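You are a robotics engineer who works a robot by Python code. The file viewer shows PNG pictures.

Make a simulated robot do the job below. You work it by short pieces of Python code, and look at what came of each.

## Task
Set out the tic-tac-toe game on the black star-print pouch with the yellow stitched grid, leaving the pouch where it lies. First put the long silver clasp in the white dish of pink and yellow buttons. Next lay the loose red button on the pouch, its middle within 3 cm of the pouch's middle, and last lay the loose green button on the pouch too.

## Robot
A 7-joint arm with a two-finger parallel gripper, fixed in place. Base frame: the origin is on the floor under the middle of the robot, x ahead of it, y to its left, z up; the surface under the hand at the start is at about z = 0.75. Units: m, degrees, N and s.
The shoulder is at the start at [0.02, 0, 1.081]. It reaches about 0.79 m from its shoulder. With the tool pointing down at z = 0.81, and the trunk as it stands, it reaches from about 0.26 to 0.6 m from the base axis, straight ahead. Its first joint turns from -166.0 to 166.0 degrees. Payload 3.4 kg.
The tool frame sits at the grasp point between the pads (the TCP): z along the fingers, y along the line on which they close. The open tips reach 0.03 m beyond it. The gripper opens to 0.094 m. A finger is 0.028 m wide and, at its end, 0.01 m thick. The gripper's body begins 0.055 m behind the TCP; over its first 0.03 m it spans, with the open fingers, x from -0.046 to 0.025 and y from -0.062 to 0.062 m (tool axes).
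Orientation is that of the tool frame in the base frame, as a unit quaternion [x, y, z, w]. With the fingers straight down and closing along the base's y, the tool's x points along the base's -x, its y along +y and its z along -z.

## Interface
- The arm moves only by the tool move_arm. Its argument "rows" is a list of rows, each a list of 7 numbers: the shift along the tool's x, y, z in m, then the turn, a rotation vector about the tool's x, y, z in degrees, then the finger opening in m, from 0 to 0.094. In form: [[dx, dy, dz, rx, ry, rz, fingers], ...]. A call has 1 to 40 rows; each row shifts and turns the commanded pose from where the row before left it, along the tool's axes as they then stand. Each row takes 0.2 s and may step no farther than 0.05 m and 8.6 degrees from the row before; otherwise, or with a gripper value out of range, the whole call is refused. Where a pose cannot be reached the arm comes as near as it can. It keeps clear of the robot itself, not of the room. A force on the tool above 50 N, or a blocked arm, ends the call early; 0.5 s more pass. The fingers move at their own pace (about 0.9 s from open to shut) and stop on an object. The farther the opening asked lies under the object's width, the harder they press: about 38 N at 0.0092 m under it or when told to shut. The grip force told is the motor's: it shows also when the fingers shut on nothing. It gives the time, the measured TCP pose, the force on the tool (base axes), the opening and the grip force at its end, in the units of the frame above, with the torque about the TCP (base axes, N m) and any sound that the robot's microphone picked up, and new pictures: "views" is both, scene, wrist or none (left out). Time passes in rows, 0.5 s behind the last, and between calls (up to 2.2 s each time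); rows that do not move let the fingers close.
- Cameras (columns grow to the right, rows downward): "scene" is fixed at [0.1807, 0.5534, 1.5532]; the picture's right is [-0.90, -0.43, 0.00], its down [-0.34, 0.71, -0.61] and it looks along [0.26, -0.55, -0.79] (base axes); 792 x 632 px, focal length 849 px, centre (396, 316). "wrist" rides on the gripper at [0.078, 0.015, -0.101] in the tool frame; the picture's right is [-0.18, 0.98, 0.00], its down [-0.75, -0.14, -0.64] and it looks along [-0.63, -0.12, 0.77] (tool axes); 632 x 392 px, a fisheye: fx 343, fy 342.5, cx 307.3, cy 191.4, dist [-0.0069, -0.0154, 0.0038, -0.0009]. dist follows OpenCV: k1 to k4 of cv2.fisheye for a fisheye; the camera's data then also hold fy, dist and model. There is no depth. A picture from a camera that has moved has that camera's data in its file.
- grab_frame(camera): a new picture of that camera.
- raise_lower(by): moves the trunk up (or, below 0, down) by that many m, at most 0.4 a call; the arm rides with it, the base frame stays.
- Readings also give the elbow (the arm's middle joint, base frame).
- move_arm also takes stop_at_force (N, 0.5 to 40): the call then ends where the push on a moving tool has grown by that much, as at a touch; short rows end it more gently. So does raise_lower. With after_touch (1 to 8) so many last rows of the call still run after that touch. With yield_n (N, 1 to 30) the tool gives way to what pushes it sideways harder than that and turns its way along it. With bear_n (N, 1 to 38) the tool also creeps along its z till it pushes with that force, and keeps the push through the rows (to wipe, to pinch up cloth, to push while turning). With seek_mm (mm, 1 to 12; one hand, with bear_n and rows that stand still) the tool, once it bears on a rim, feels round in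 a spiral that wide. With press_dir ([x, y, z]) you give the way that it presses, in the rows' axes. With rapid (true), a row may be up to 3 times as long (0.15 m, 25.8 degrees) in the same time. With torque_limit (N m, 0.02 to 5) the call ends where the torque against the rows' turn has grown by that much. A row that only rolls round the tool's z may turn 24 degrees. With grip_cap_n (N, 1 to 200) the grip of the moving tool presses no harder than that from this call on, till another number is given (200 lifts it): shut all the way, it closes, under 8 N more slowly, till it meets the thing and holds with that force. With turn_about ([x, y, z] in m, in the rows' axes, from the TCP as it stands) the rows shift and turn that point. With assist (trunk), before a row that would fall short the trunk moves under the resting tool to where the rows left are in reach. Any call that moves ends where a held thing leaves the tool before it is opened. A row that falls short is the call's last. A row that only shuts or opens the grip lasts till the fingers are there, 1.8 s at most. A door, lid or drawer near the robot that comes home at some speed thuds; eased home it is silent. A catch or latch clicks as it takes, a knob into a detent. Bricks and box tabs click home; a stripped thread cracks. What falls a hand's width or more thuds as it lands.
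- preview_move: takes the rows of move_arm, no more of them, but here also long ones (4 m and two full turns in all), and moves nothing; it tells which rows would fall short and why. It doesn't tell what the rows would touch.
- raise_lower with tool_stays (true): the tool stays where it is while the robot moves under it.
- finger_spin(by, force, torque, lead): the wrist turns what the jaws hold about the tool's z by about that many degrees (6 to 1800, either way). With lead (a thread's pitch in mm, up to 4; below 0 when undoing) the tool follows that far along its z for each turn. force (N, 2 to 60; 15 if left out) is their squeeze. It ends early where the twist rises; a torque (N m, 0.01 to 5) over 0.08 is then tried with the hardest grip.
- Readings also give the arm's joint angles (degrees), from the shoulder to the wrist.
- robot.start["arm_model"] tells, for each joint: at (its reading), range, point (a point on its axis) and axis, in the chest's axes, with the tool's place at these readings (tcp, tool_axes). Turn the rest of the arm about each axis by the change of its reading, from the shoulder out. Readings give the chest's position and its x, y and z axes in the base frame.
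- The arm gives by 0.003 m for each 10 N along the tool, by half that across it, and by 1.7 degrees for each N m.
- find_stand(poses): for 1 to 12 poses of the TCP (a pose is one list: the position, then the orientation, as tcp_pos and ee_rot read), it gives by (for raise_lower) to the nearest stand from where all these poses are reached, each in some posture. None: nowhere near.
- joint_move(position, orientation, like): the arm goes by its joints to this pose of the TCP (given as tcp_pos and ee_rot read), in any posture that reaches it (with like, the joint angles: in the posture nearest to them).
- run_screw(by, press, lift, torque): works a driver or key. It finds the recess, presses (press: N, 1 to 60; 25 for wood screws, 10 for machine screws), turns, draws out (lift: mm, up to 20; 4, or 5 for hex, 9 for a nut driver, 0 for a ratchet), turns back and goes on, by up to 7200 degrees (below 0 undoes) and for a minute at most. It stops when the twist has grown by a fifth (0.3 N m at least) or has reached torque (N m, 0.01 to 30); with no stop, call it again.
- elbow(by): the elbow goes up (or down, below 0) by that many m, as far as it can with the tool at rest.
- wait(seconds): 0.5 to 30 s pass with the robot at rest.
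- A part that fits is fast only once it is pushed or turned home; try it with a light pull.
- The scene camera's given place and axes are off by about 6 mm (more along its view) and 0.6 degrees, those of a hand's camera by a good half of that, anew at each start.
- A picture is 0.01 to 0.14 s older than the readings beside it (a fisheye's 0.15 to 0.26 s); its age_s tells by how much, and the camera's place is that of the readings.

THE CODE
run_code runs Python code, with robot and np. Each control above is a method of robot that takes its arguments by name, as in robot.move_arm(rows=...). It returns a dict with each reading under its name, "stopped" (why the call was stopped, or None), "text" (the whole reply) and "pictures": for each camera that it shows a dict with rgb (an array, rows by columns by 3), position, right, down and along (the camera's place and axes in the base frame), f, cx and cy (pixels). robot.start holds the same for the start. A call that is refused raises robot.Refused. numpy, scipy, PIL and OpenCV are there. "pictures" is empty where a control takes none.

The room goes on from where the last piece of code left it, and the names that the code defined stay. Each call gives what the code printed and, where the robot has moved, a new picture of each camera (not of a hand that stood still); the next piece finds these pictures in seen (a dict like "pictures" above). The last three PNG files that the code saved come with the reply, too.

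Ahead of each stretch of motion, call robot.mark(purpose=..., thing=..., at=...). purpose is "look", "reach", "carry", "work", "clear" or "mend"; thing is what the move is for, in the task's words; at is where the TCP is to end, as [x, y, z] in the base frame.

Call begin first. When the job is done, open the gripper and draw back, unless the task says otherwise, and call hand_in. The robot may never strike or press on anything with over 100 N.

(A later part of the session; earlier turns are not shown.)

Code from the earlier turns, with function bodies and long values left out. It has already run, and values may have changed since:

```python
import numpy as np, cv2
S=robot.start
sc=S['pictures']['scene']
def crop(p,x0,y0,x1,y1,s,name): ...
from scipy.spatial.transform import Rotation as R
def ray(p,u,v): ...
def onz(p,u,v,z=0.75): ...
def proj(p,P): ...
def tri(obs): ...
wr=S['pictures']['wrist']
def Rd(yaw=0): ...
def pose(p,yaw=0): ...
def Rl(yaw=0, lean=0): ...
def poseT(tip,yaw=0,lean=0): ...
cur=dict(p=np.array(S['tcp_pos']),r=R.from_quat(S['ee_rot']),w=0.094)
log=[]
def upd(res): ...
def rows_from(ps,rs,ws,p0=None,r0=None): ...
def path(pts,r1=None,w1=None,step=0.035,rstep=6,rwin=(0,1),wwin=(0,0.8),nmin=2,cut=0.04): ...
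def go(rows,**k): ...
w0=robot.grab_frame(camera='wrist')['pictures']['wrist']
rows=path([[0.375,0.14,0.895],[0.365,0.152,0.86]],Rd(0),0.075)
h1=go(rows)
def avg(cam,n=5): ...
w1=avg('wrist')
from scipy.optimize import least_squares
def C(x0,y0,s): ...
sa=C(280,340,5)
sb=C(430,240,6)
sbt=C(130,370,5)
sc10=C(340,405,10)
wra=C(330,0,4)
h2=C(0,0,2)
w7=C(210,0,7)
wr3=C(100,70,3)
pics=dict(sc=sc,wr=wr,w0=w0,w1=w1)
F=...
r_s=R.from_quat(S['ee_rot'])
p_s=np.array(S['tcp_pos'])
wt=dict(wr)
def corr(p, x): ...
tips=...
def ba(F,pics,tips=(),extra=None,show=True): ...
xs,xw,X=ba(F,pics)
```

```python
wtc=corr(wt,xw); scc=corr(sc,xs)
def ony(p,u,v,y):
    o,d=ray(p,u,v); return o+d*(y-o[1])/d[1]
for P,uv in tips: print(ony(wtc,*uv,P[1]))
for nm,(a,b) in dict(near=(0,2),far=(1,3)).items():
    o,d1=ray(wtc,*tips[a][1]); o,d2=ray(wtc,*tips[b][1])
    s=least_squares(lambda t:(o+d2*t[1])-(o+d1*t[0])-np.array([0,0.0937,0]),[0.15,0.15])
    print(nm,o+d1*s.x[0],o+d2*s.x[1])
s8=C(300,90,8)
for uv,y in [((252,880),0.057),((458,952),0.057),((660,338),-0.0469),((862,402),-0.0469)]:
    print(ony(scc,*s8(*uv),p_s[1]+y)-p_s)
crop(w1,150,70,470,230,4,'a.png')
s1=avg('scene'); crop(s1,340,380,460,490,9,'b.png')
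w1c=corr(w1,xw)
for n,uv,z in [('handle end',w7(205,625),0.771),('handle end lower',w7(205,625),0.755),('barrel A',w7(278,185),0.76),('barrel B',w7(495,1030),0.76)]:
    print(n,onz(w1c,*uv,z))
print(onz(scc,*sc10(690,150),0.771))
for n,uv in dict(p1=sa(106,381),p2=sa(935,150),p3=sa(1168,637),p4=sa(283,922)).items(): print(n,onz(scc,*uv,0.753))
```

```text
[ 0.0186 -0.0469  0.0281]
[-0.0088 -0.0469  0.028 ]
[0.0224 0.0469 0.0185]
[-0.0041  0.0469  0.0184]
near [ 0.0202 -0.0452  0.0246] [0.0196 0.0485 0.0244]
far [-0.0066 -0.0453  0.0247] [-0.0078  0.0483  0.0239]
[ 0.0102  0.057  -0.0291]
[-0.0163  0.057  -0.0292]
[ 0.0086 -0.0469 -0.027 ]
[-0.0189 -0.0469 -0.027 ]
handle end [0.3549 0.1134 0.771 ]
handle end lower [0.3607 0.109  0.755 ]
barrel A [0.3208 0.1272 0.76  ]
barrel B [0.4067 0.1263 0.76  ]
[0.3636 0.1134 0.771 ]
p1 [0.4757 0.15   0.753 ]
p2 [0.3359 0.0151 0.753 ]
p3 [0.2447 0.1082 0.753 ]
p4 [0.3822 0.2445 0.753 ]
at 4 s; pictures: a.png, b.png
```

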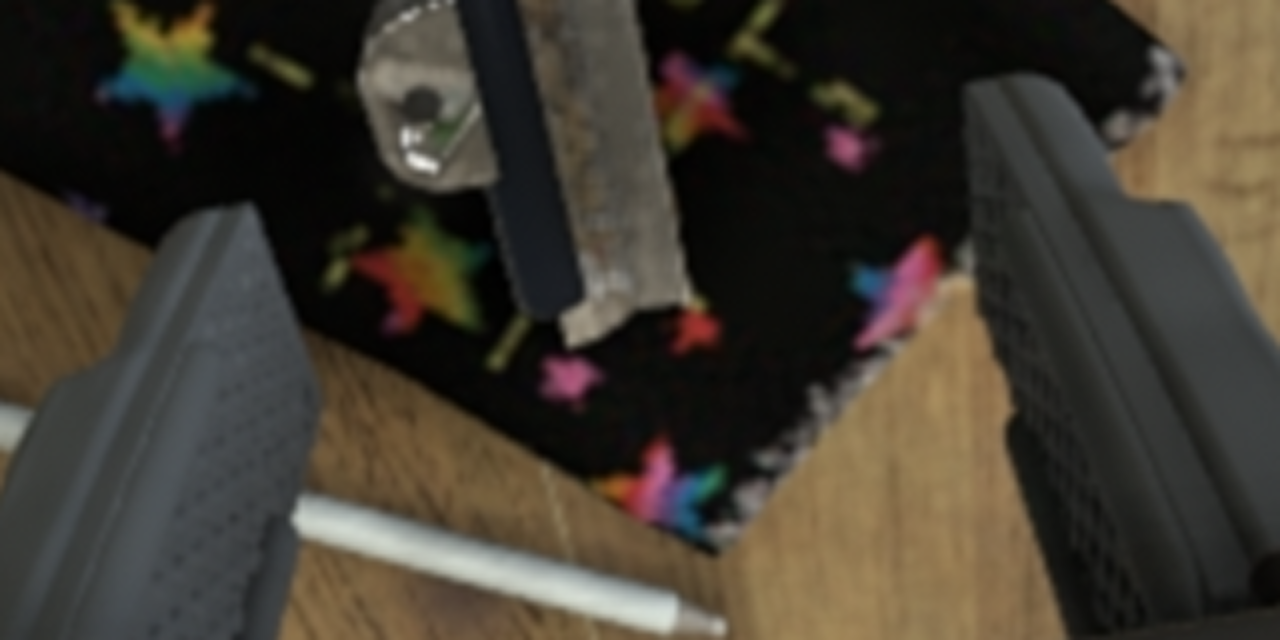

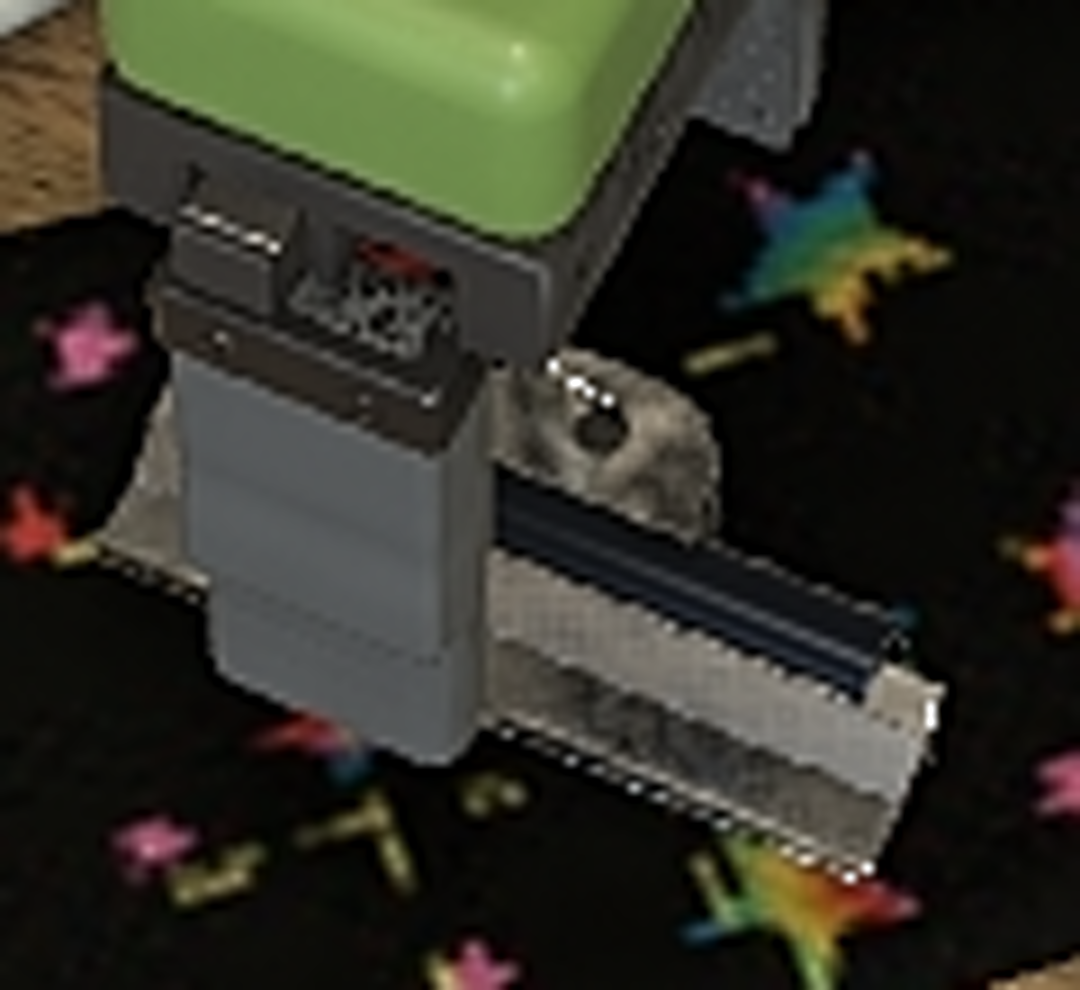

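```python
w4=C(150,70,4); s9=C(340,380,9)
p_h=np.array(h1['tcp_pos']); r_h=R.from_quat(h1['ee_rot'])
# (sign x, sign y, opening, pixel) inner tip corners in the wrist picture
wtips=[(1,-1,0.0937,wr3(279,168)),(-1,-1,0.0937,wr3(339,313)),(1,1,0.0937,wr3(941,58)),(-1,1,0.0937,wr3(945,228)),
       (1,-1,0.0751,w4(250,200)),(-1,-1,0.0751,w4(320,385)),(1,1,0.0751,w4(965,86)),(-1,1,0.0751,w4(972,305))]
stips=[(p_s,r_s,-1,-0.0469,s8(660,338)),(p_s,r_s,1,-0.0469,s8(862,402)),(p_s,r_s,-1,0.0559,s8(252,880)),(p_s,r_s,1,0.0559,s8(458,952)),
       (p_h,r_h,1,-0.0375,s9(783,152)),(p_h,r_h,-1,0.0465,s9(212,670)),(p_h,r_h,1,0.0465,s9(440,768))]
def ba2(F,pics,extra=None,show=True):
    names=list(F); X0=[tri([(pics[k],*uv) for k,uv in F[n].items()])[0] for n in names]
    def cams(x): return {k:corr(p,x[6:12] if p.get('model')=='fisheye' else x[:6]) for k,p in pics.items()}
    def tipres(x):
        zt,hw,dw=0.029+x[12],0.0137+x[13],x[14]; r=[]
        for sx,sy,w,uv in wtips: r.append((proj(corr(wt,x[6:12]),[sx*hw,sy*(w/2+dw),zt])-uv)/1.2)
        for p,rr,sx,y,uv in stips: r.append((proj(corr(sc,x[:6]),p+rr.apply([sx*hw,y+np.sign(y)*dw,zt]))-uv)/1.2)
        return r
    def f(x):
        cs=cams(x); r=[x[:3]/np.array([0.005,0.005,0.008]),x[3:6]/np.radians(0.5),x[6:9]/0.003,x[9:12]/np.radians(0.35),x[12:15]/np.array([0.0015,0.0007,0.001])]
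        X={n:x[15+3*i:18+3*i] for i,n in enumerate(names)}
        for n in names:
            for k,uv in F[n].items(): r.append((proj(cs[k],X[n])-uv)/0.8)
        r+=tipres(x)
        if extra: r.append(np.atleast_1d(extra(X)))
        return np.concatenate(r)
    s=least_squares(f,np.r_[np.zeros(15),np.ravel(X0)],x_scale=0.005,loss='soft_l1',f_scale=1.5); x=s.x; cs=cams(x)
    X={n:x[15+3*i:18+3*i] for i,n in enumerate(names)}
    if show:
        print('scene',x[:3],np.degrees(x[3:6]),'wrist',x[6:9],np.degrees(x[9:12]),'tips',x[12:15])
        print(np.round(np.array(tipres(x))*1.2,1).tolist())
        for n in names: print(n,X[n],[round(float(np.linalg.norm(proj(cs[k],X[n])-uv)),1) for k,uv in F[n].items()])
    return x[:6],x[6:12],X
xs,xw,X=ba2(F,pics)
scc=corr(sc,xs)
PC=[onz(scc,*uv,X['st2'][2]) for uv in (sa(106,381),sa(935,150),sa(1168,637),sa(283,922))]
print(PC,np.mean(PC,0))
print('handle end',onz(corr(w1,xw),*w7(205,625),X['hole'][2]+0.003))
```

```text
scene [ 0.0032 -0.0069  0.0113] [ 0.0806  0.0339 -0.4236] wrist [0.0015 0.0026 0.0043] [0.0388 0.4181 0.1092] tips [-0.0002 -0.      0.0009]
[[0.1, -0.2], [0.1, -0.3], [-0.7, -0.8], [-0.9, -2.8], [-0.3, 1.6], [1.0, 4.8], [0.2, -0.4], [1.5, -0.4], [-0.1, 0.2], [-0.2, 0.1], [0.5, 0.0], [1.4, 0.2], [-1.0, -1.4], [-1.0, -1.0], [-0.6, -0.7]]
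red [0.5396 0.1502 0.7524] [0.2, 0.1, 0.2]
green [0.5369 0.3355 0.7535] [0.7, 0.7, 0.3, 1.9]
ptip [0.4995 0.1486 0.7566] [0.4, 0.4, 0.3, 0.4]
p1 [0.4802 0.1495 0.7533] [0.3, 0.8, 0.6, 1.1]
st1 [0.4315 0.1294 0.7539] [0.2, 0.1]
st2 [0.426  0.1538 0.7533] [0.2, 0.1]
st3 [0.3945 0.1841 0.7526] [0.0, 0.0]
st4 [0.3526 0.1843 0.7553] [0.1, 0.1]
st5 [0.3027 0.0753 0.7537] [0.2, 0.1]
st6 [0.3234 0.0534 0.7506] [0.1, 0.1]
stitch [0.3618 0.0954 0.752 ] [0.1, 0.1]
stitch2 [0.362  0.1615 0.7525] [0.0, 0.0]
d1 [ 0.3287 -0.0534  0.7546] [0.0, 0.0]
d2 [ 0.3525 -0.0559  0.7567] [0.1, 0.1]
d3 [ 0.3079 -0.0666  0.755 ] [0.1, 0.1]
d4 [ 0.367  -0.0786  0.7542] [0.2, 0.2]
d5 [ 0.3615 -0.1016  0.7558] [0.4, 0.3]
d6 [ 0.3292 -0.0764  0.7547] [0.1, 0.1]
d7 [ 0.3406 -0.0919  0.7565] [0.0, 0.0]
cloth [ 0.4276 -0.1807  0.7551] [1.2, 0.6, 0.2]
jawA [0.3181 0.1537 0.7556] [0.1, 0.0]
jawB [0.4179 0.1538 0.756 ] [0.3, 0.2]
backA [0.3186 0.1321 0.7637] [0.2, 0.1]
backB [0.4177 0.1322 0.7648] [0.6, 0.3]
hole [0.3678 0.1201 0.7676] [0.4, 0.2]
[array([0.4804, 0.1492, 0.7533]), array([0.3414, 0.0149, 0.7533]), array([0.2503, 0.1073, 0.7533]), array([0.3869, 0.2432, 0.7533])] [0.3648 0.1286 0.7533]
handle end [0.36   0.1125 0.7706]
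at 4 s; pictures: none, as the robot has not moved
```

```python
robot.mark(purpose='reach',thing='long silver clasp',at=[0.368,0.1327,0.783])
a=go(path([[0.368,0.1327,0.82],[0.368,0.1327,0.790]],Rd(0),0.062,step=0.022,cut=0.02))
w2=avg('wrist',3); s2=avg('scene',3)
crop(w2,150,0,470,260,4,'a.png'); crop(s2,330,380,470,500,8,'b.png')
```

```text
{'stopped': None, 'tcp_pos': [0.3669, 0.1324, 0.792], 'ee_rot': [-0.001, 1.0, -0.001, 0.002], 'ft_force': [0.5, -0.3, 0.0], 'width': 0.0622, 'grip_force': 0.1, 'joint angles': [-14.8, 38.3, 9.8, 115.9, 6.8, 25.7, 19.6], 'chest position': [0.001, 0.0016, 0.9793]}
at 6 s; pictures: scene, wrist, a.png, b.png
```

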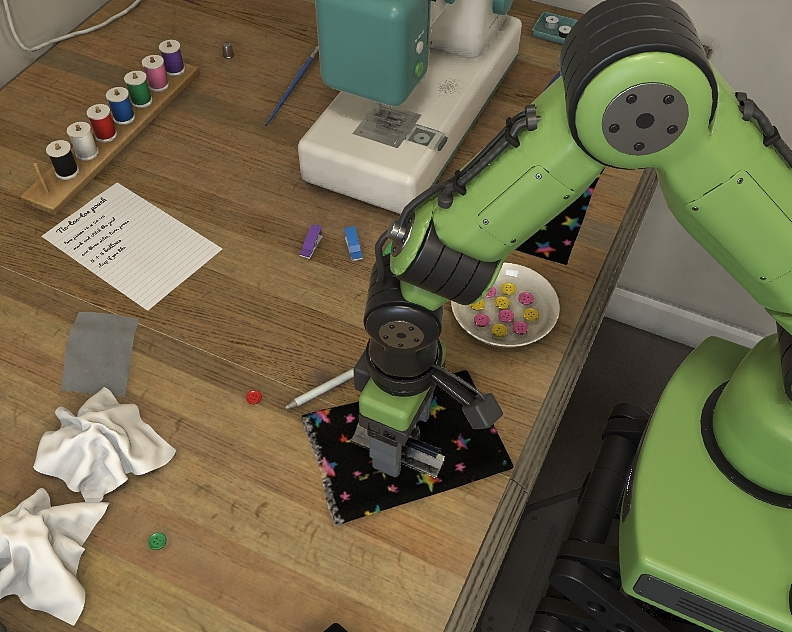

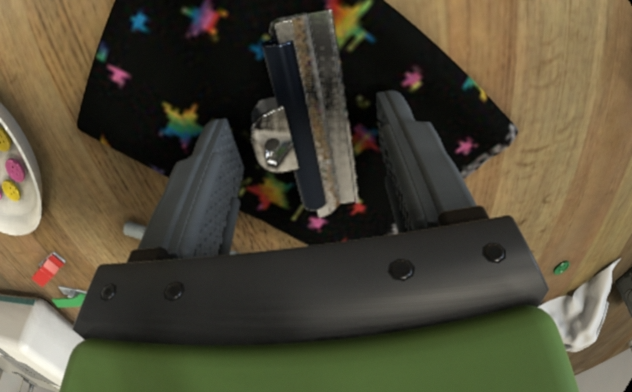

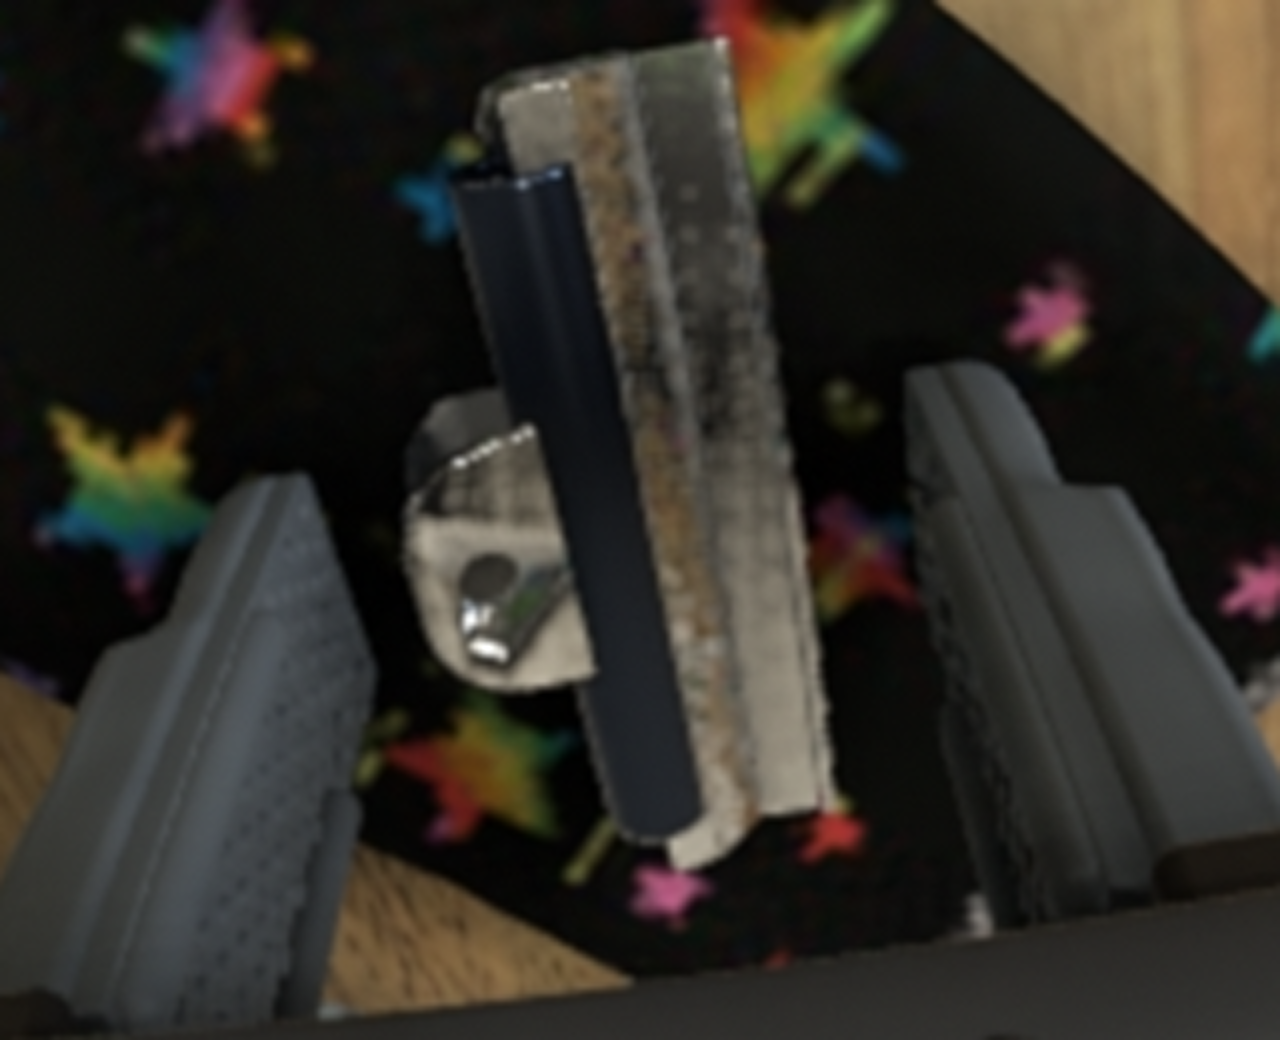

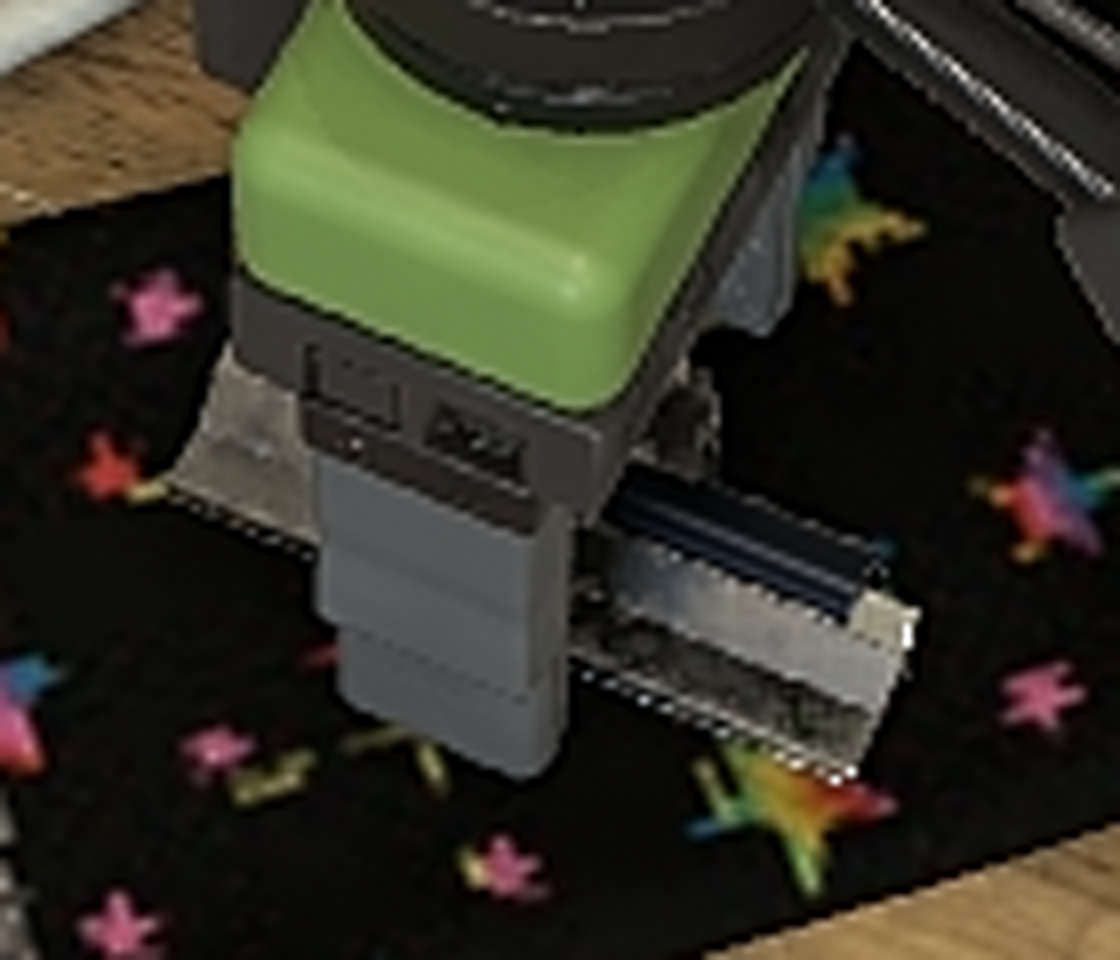

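```python
print(robot.wait(seconds=0.5)['tcp_pos']) if False else None
rows=[[0,0,0.003,0,0,0,0.062]]*2+[[0,0,0.001,0,0,0,0.062]]*8
a=go(rows,stop_at_force=2.5)
print(a['text'])
```

```text
{'stopped': "stopped in row 8: the force on the tool changed by as much as was asked; the commanded pose now lies on the row's line, as far along as the tool got", 'tcp_pos': [0.3676, 0.1324, 0.7821], 'ee_rot': [-0.001, 1.0, -0.001, 0.002], 'ft_force': [1.0, -0.7, 1.7], 'width': 0.0622, 'grip_force': 0.1, 'joint angles': [-14.9, 39.8, 9.7, 115.8, 6.9, 24.2, 19.5], 'chest position': [0.001, 0.0016, 0.9793]}
time: 7.9
tcp_pos: [0.3676, 0.1324, 0.7821]
ee_rot: [-0.001, 1.0, -0.001, 0.002]
ft_force: [1.0, -0.7, 1.7]
wrist_torque: [0.0, 0.01, 0.0]
width: 0.0622
grip_force: 0.1
joint angles: [-14.9, 39.8, 9.7, 115.8, 6.9, 24.2, 19.5]
elbow: [0.2411, 0.0633, 1.206]
joints allow a turn about the tool's z of: [150.0, -190.0]
trunk travel left (down, up): [-0.1, 0.286]
chest position: [0.001, 0.0016, 0.9793]
chest axes: [[1.0, 0.0, -0.0014], [0.0, 1.0, -0.0011], [0.0014, 0.0011, 1.0]]
stopped in row 8: the force on the tool changed by as much as was asked; the commanded pose now lies on the row's line, as far along as the tool got
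at 8 s; pictures: scene, wrist
```

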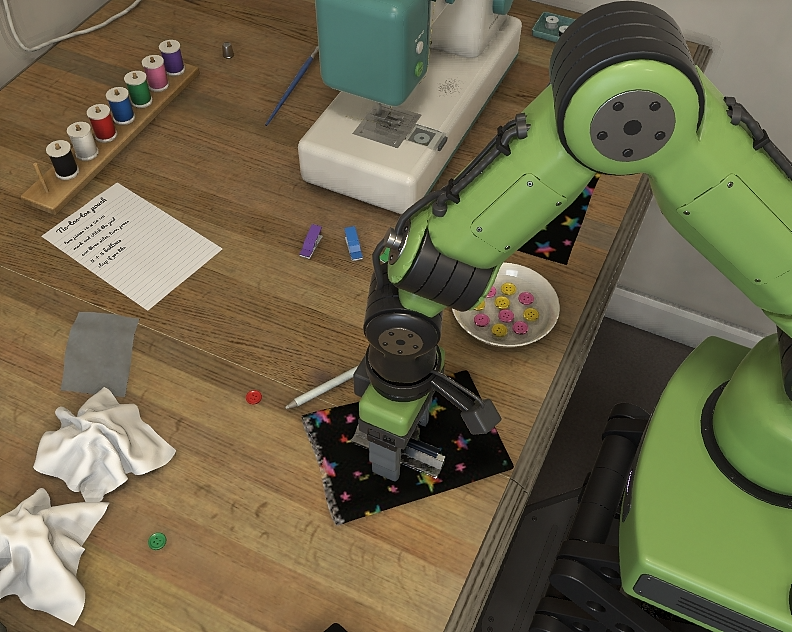

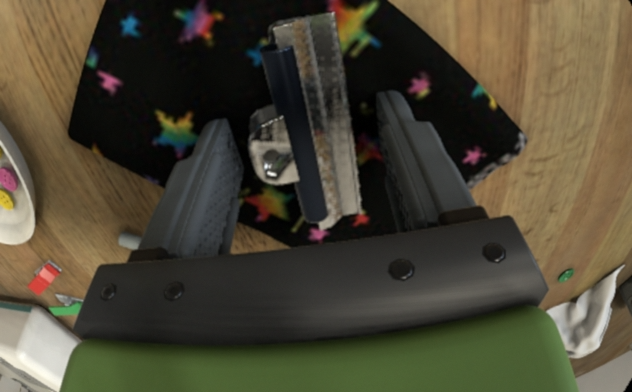

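```python
a=go([[0,0,-0.001,0,0,0,0.062],[0,0,0,0,0,0,0.0]],grip_cap_n=18)
w3=avg('wrist',3); crop(w3,150,0,470,260,4,'a.png')
```

```text
{'stopped': None, 'tcp_pos': [0.367, 0.1333, 0.7835], 'ee_rot': [0.0, 1.0, -0.002, 0.003], 'ft_force': [-0.9, -0.4, -0.2], 'width': 0.0432, 'grip_force': 18.8, 'joint angles': [-15.1, 39.7, 9.7, 115.9, 7.0, 24.3, 19.6], 'chest position': [0.0011, 0.0016, 0.9793]}
at 10 s; pictures: scene, wrist, a.png
```

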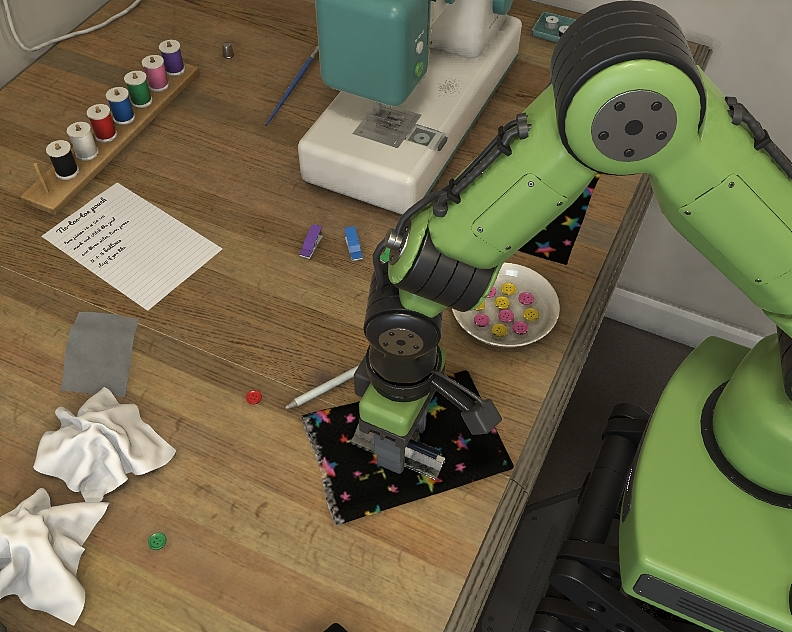

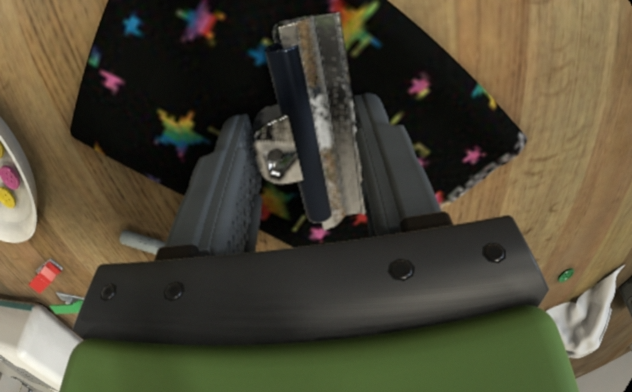

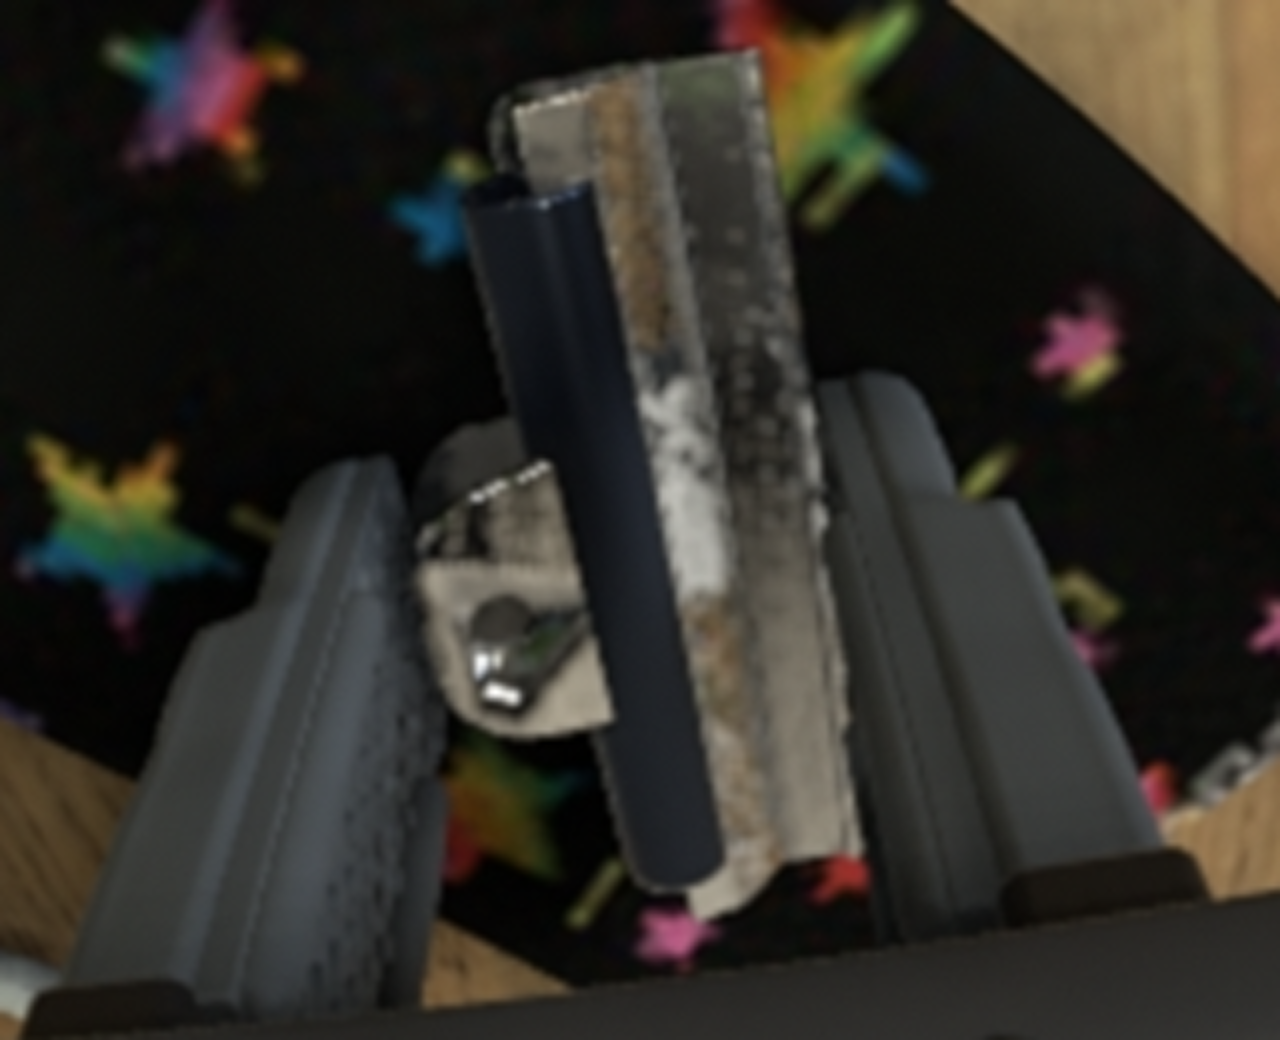

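```python
w1c=corr(w1,xw)
rim_s=[sb(*q) for q in [(125,370),(160,265),(260,175),(430,134),(600,175),(720,265),(779,410),(740,530),(620,618),(470,642),(300,600),(180,500)]]
rim_w=[h2(*q) for q in [(20,110),(80,135),(125,195),(150,270),(145,335),(120,366),(80,375),(30,362)]]
def fr(x):
    r=[]
    for p,pts in ((scc,rim_s),(w1c,rim_w)):
        for uv in pts: r.append(np.linalg.norm(onz(p,*uv,x[2])[:2]-x[:2])-x[3])
    return r
s=least_squares(fr,[0.33,-0.08,0.77,0.06]); print(s.x,np.round(s.fun,4))
dish=s.x
```

```text
[ 0.3337 -0.08    0.7712  0.064 ] [-0.0002 -0.0009 -0.0005  0.0006 -0.0003 -0.0005 -0.0002 -0.0002 -0.0005
 -0.001  -0.0014 -0.0021 -0.0009  0.0023  0.0023  0.0015  0.0006 -0.0003
 -0.0008  0.0024]
at 10 s; pictures: none, as the robot has not moved
```

```python
robot.mark(purpose='carry',thing='long silver clasp',at=[0.333,-0.084,0.788])
p=cur['p']
rows=path([[p[0],p[1],0.84],[0.333,-0.084,0.84],[0.333,-0.084,0.800]],Rd(0),0.0,step=0.028,cut=0.035)
print(len(rows),robot.preview_move(rows=rows)['text'])
a=go(rows)
w4p=avg('wrist',3); crop(w4p,110,0,510,260,3,'a.png')
s4=avg('scene',3); crop(s4,420,220,600,380,6,'b.png')
```

```text
15 every row is in reach
{'stopped': None, 'tcp_pos': [0.3353, -0.0848, 0.8], 'ee_rot': [-0.001, 1.0, -0.002, -0.001], 'ft_force': [0.6, 0.0, 0.7], 'width': 0.0432, 'grip_force': 18.7, 'joint angles': [11.7, 32.5, -4.8, 126.5, -2.5, 21.0, -14.9], 'chest position': [0.0009, 0.0009, 0.9793]}
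at 14 s; pictures: scene, wrist, a.png, b.png
```

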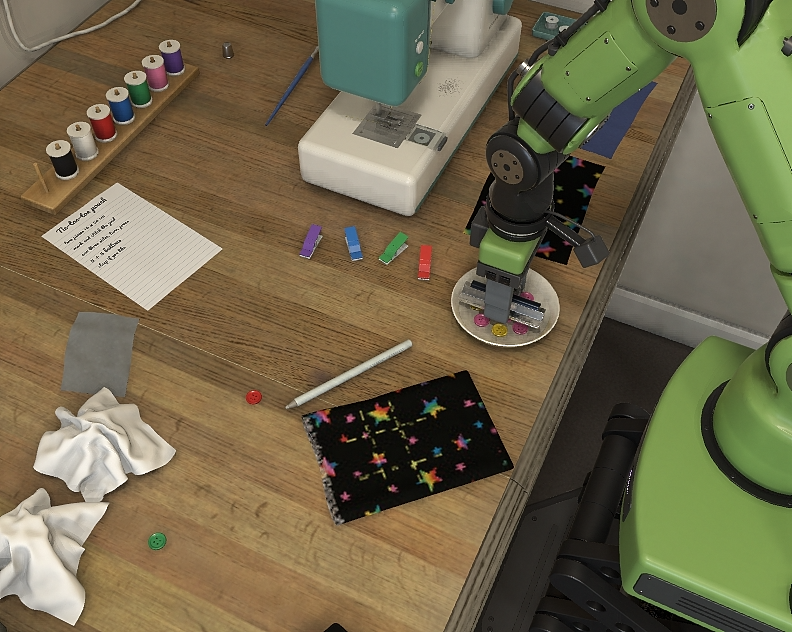

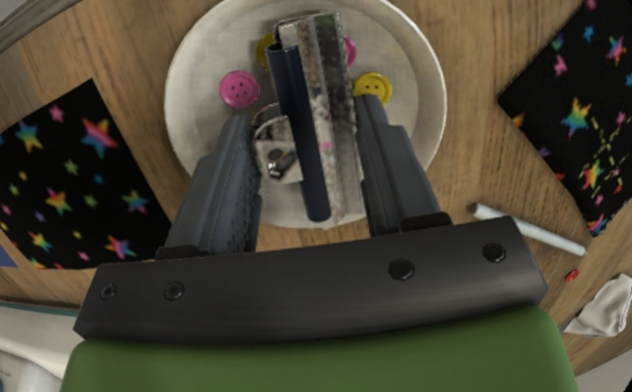

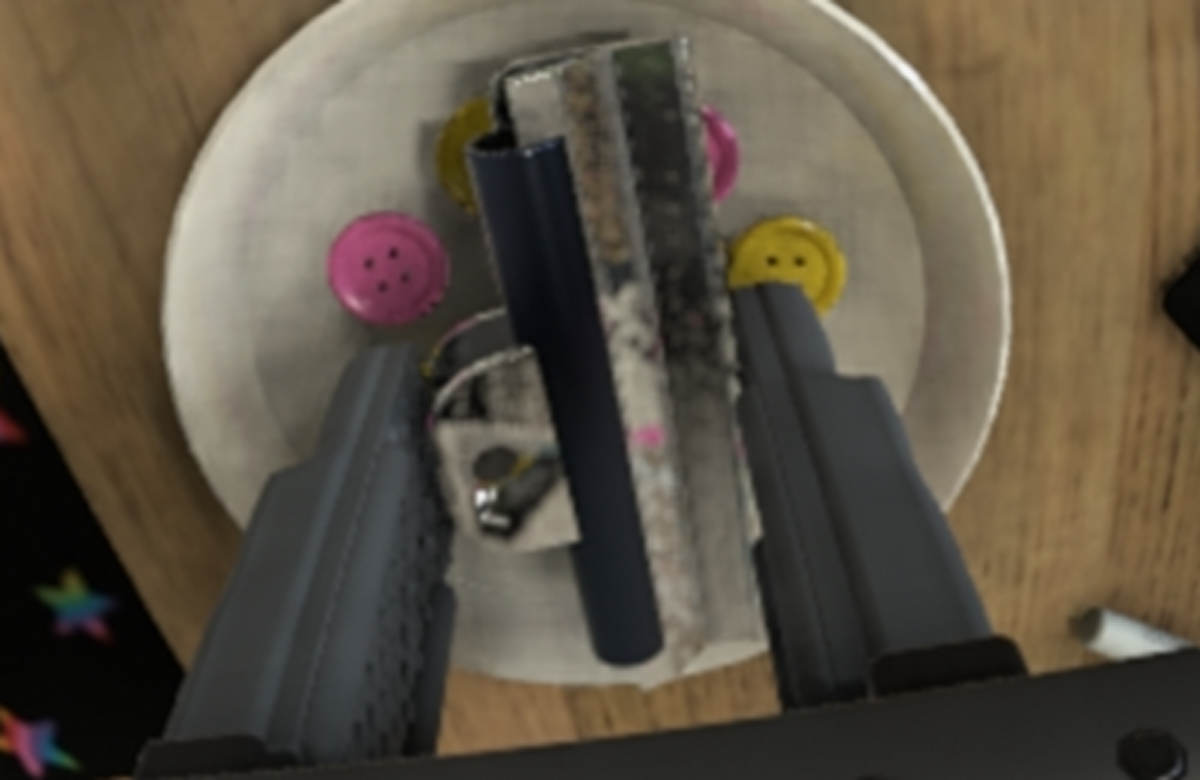

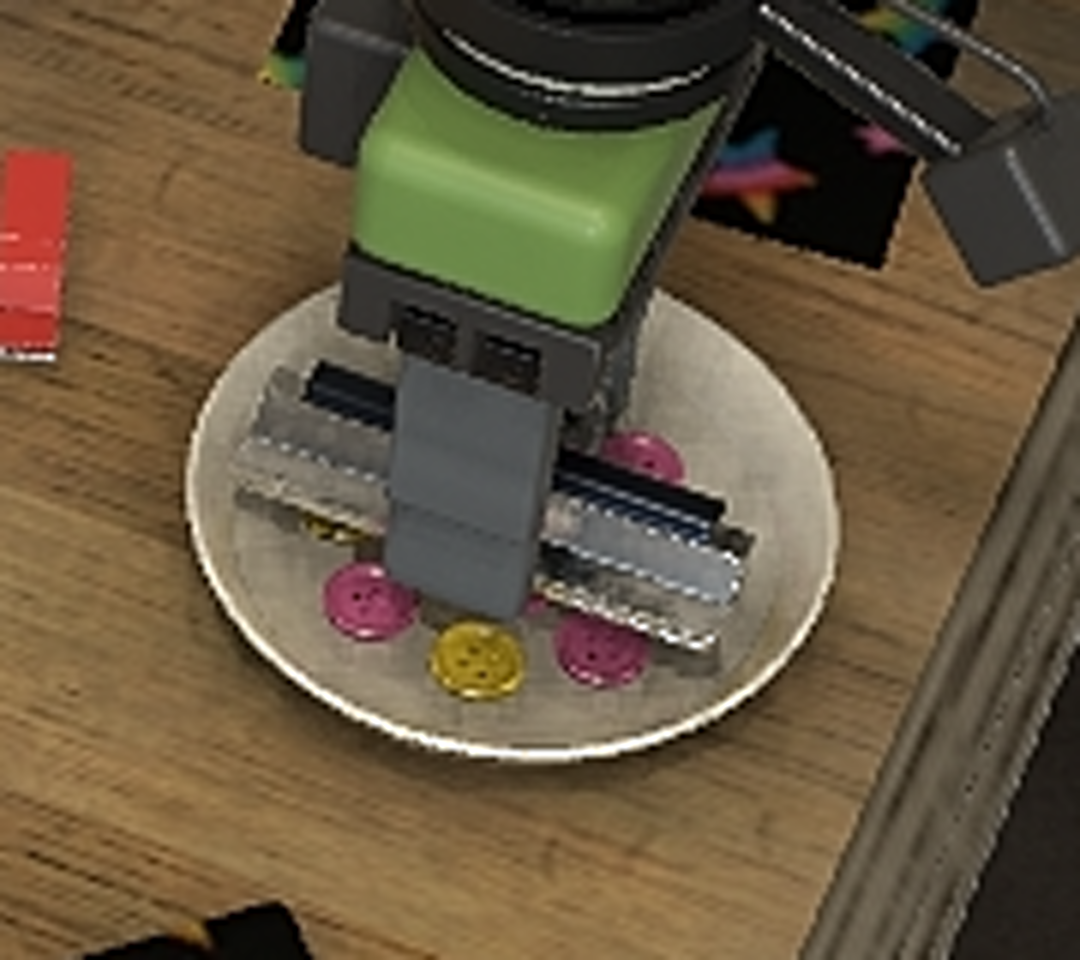

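```python
w4c=corr(w4p,xw); q3=C(110,0,3)
rim_w4=[q3(*q) for q in [(335,0),(230,98),(162,300),(190,430),(245,530),(560,686),(950,505),(1011,320),(960,120),(835,0)]]
def fr(x):
    r=[]
    for p,pts in ((scc,rim_s),(w4c,rim_w4)):
        for uv in pts: r.append(np.linalg.norm(onz(p,*uv,x[2])[:2]-x[:2])-x[3])
    return r
s=least_squares(fr,[0.33,-0.08,0.77,0.06]); print(s.x,np.round(s.fun,4))
print([onz(w4c,*q3(*q),0.754) for q in [(925,330),(880,130),(760,35),(600,0),(380,70),(250,300)]])
s6=C(420,220,6)
print(tri([(w4c,*q3(688,38)),(scc,*s6(714,645))]), tri([(w4c,*q3(762,640)),(scc,*s6(232,465))]))
```

```text
[ 0.3345 -0.0832  0.7688  0.0639] [ 0.0003 -0.001  -0.0011 -0.0004 -0.0012 -0.001  -0.      0.0006  0.0008
  0.0005  0.0001 -0.001  -0.0001  0.0004  0.0007  0.0002  0.0012  0.0024
  0.0004 -0.0004 -0.0002 -0.0009]
[array([ 0.3438, -0.0293,  0.754 ]), array([ 0.309 , -0.0351,  0.754 ]), array([ 0.2925, -0.0513,  0.754 ]), array([ 0.2841, -0.0725,  0.754 ]), array([ 0.2876, -0.105 ,  0.754 ]), array([ 0.3187, -0.1359,  0.754 ])]
(array([ 0.2869, -0.0625,  0.7732]), [np.float64(0.0011577313136032419), np.float64(0.0011577313136031464)]) (array([ 0.3863, -0.0626,  0.7751]), [np.float64(0.000984863409155306), np.float64(0.0009848634091552866)])
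at 14 s; pictures: none, as the robot has not moved
```

```python
rows=[[0.001,-0.001,0.004,0,0,0,0]]*2+[[0,0,0.001,0,0,0,0]]*12
a=go(rows,stop_at_force=2.0)
w5=avg('wrist',3); crop(w5,110,0,510,260,3,'a.png')
s5=avg('scene',3); crop(s5,420,220,600,380,6,'b.png')
```

```text
{'stopped': "stopped in row 7: the force on the tool changed by as much as was asked; the commanded pose now lies on the row's line, as far along as the tool got", 'tcp_pos': [0.3324, -0.0881, 0.7895], 'ee_rot': [-0.001, 1.0, 0.001, -0.004], 'ft_force': [-0.3, 0.3, 0.1], 'width': 0.0432, 'grip_force': 18.4, 'joint angles': [12.6, 34.2, -5.0, 126.9, -3.1, 19.2, -15.8], 'chest position': [0.0009, 0.0009, 0.9793]}
at 16 s; pictures: scene, wrist, a.png, b.png
```

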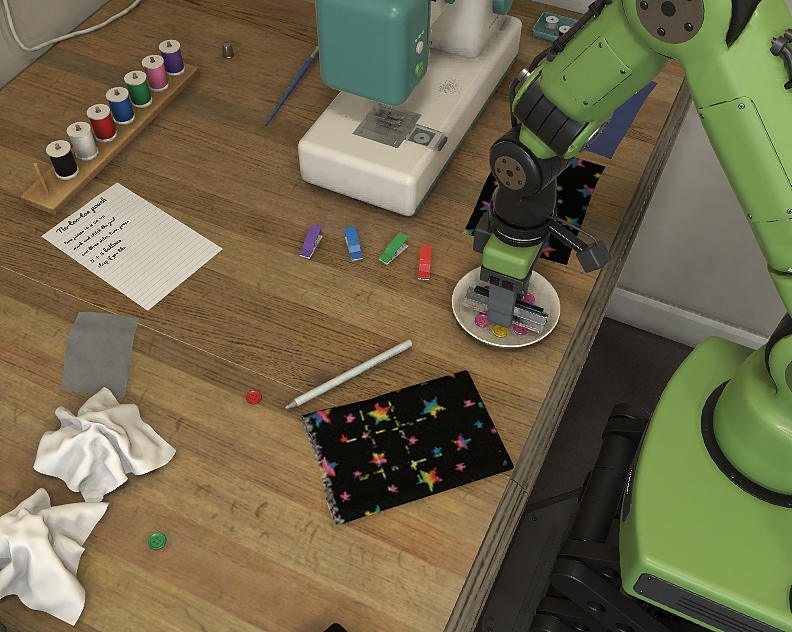

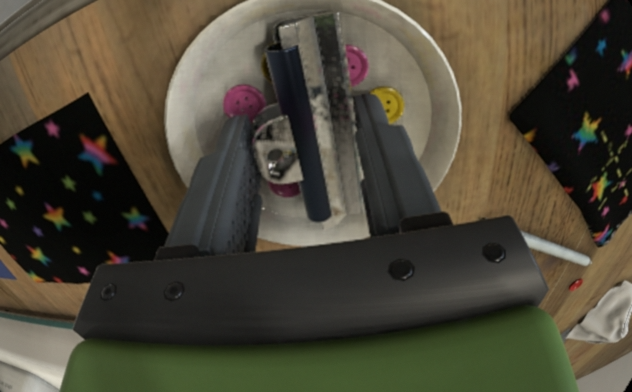

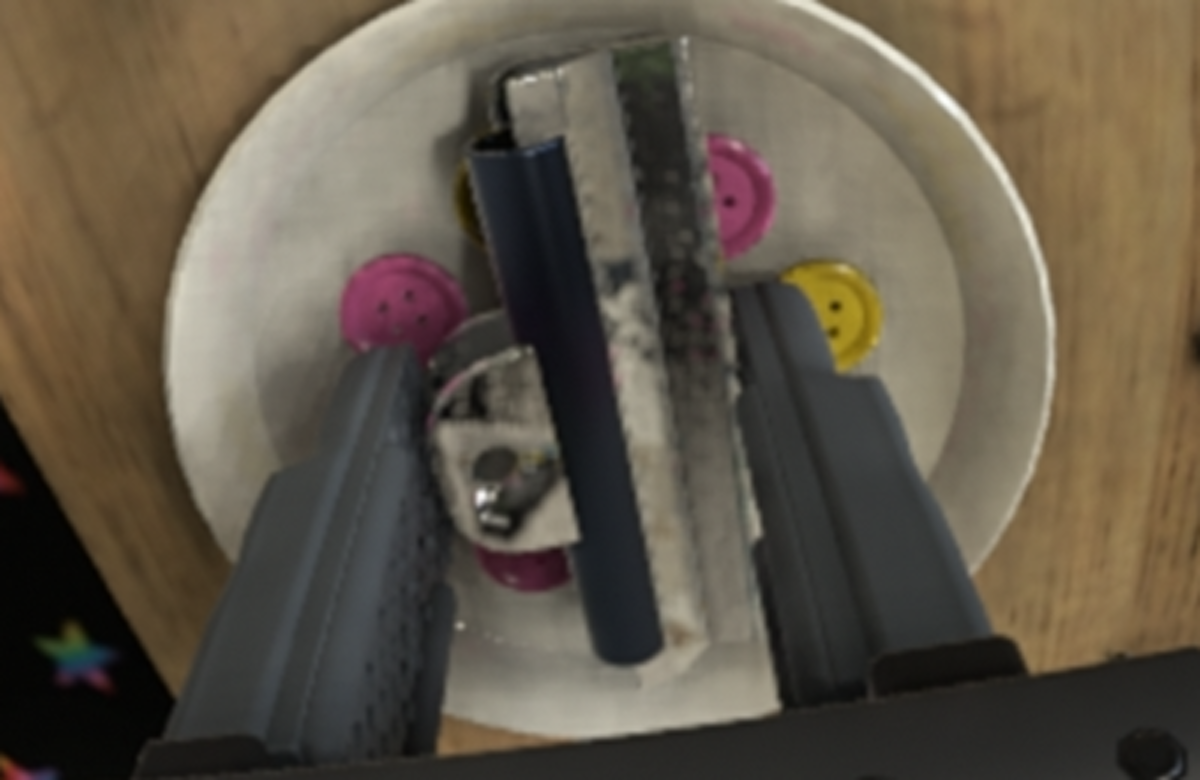

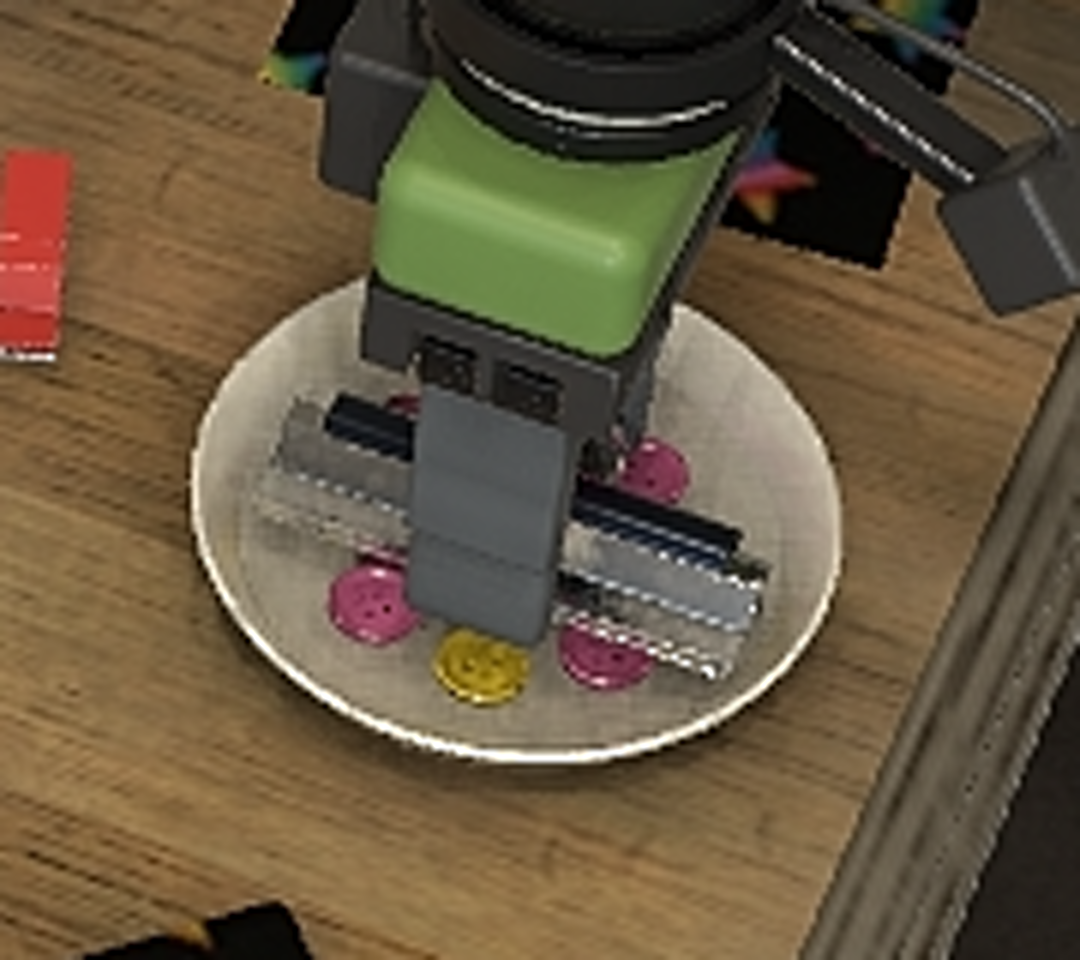

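```python
p=cur['p']
robot.mark(purpose='clear',thing='long silver clasp',at=[p[0],p[1],0.84])
cur['w']=0.056
rows=[[0,0,0,0,0,0,0.056]]+path([[p[0],p[1],0.84]],None,0.056,step=0.022)
a=go(rows)
w6=avg('wrist',2); crop(w6,110,0,510,260,3,'a.png')
```

```text
{'stopped': None, 'tcp_pos': [0.331, -0.0875, 0.8378], 'ee_rot': [-0.001, 1.0, 0.001, -0.004], 'ft_force': [-0.4, 0.5, 0.0], 'width': 0.0559, 'grip_force': 0.1, 'joint angles': [12.0, 26.0, -5.1, 125.8, -2.6, 28.6, -15.4], 'chest position': [0.0009, 0.0009, 0.9793]}
at 17 s; pictures: scene, wrist, a.png
```

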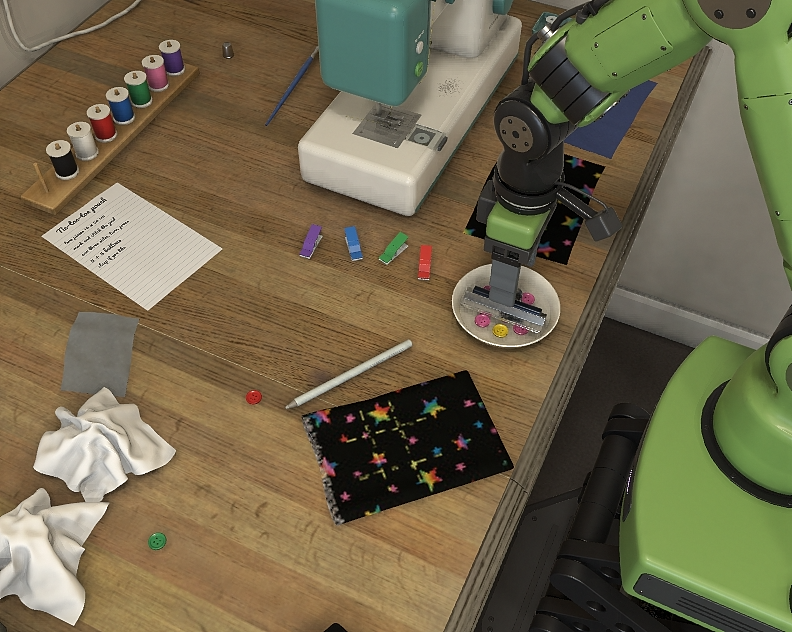

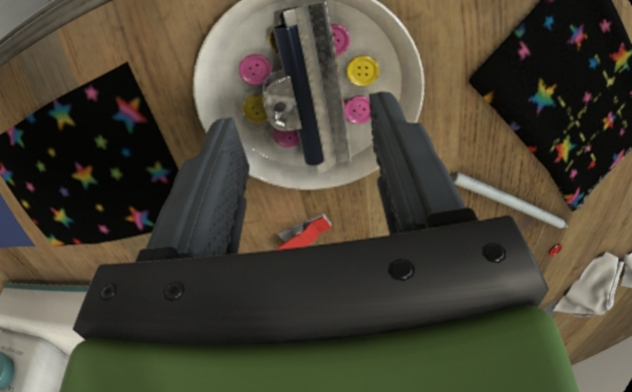

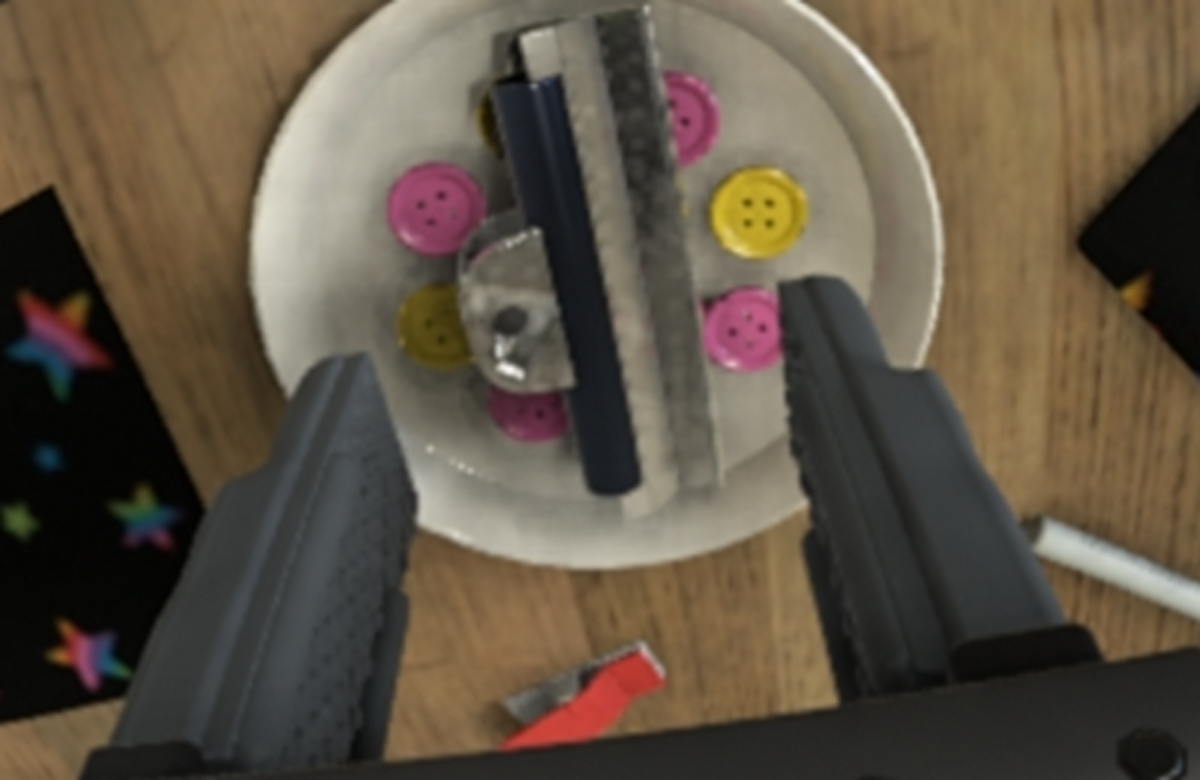

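```python
robot.mark(purpose='reach',thing='loose red button',at=[0.5396,0.150,0.78])
rows=path([[0.5396,0.150,0.835],[0.5396,0.150,0.795]],Rd(0),0.034,step=0.036,cut=0.04)
print(len(rows),robot.preview_move(rows=rows)['text'])
a=go(rows)
w7p=avg('wrist',3); crop(w7p,200,40,420,220,5,'a.png')
s7=avg('scene',3); crop(s7,200,340,320,440,8,'b.png')
```

```text
13 every row is in reach
{'stopped': None, 'tcp_pos': [0.5407, 0.1508, 0.7962], 'ee_rot': [0.001, 1.0, 0.0, 0.002], 'ft_force': [0.2, -0.7, -0.4], 'width': 0.0341, 'grip_force': 0.1, 'joint angles': [-15.2, 61.8, 4.6, 58.5, 7.8, 59.3, 10.7], 'chest position': [0.0023, 0.001, 0.9795]}
at 20 s; pictures: scene, wrist, a.png, b.png
```

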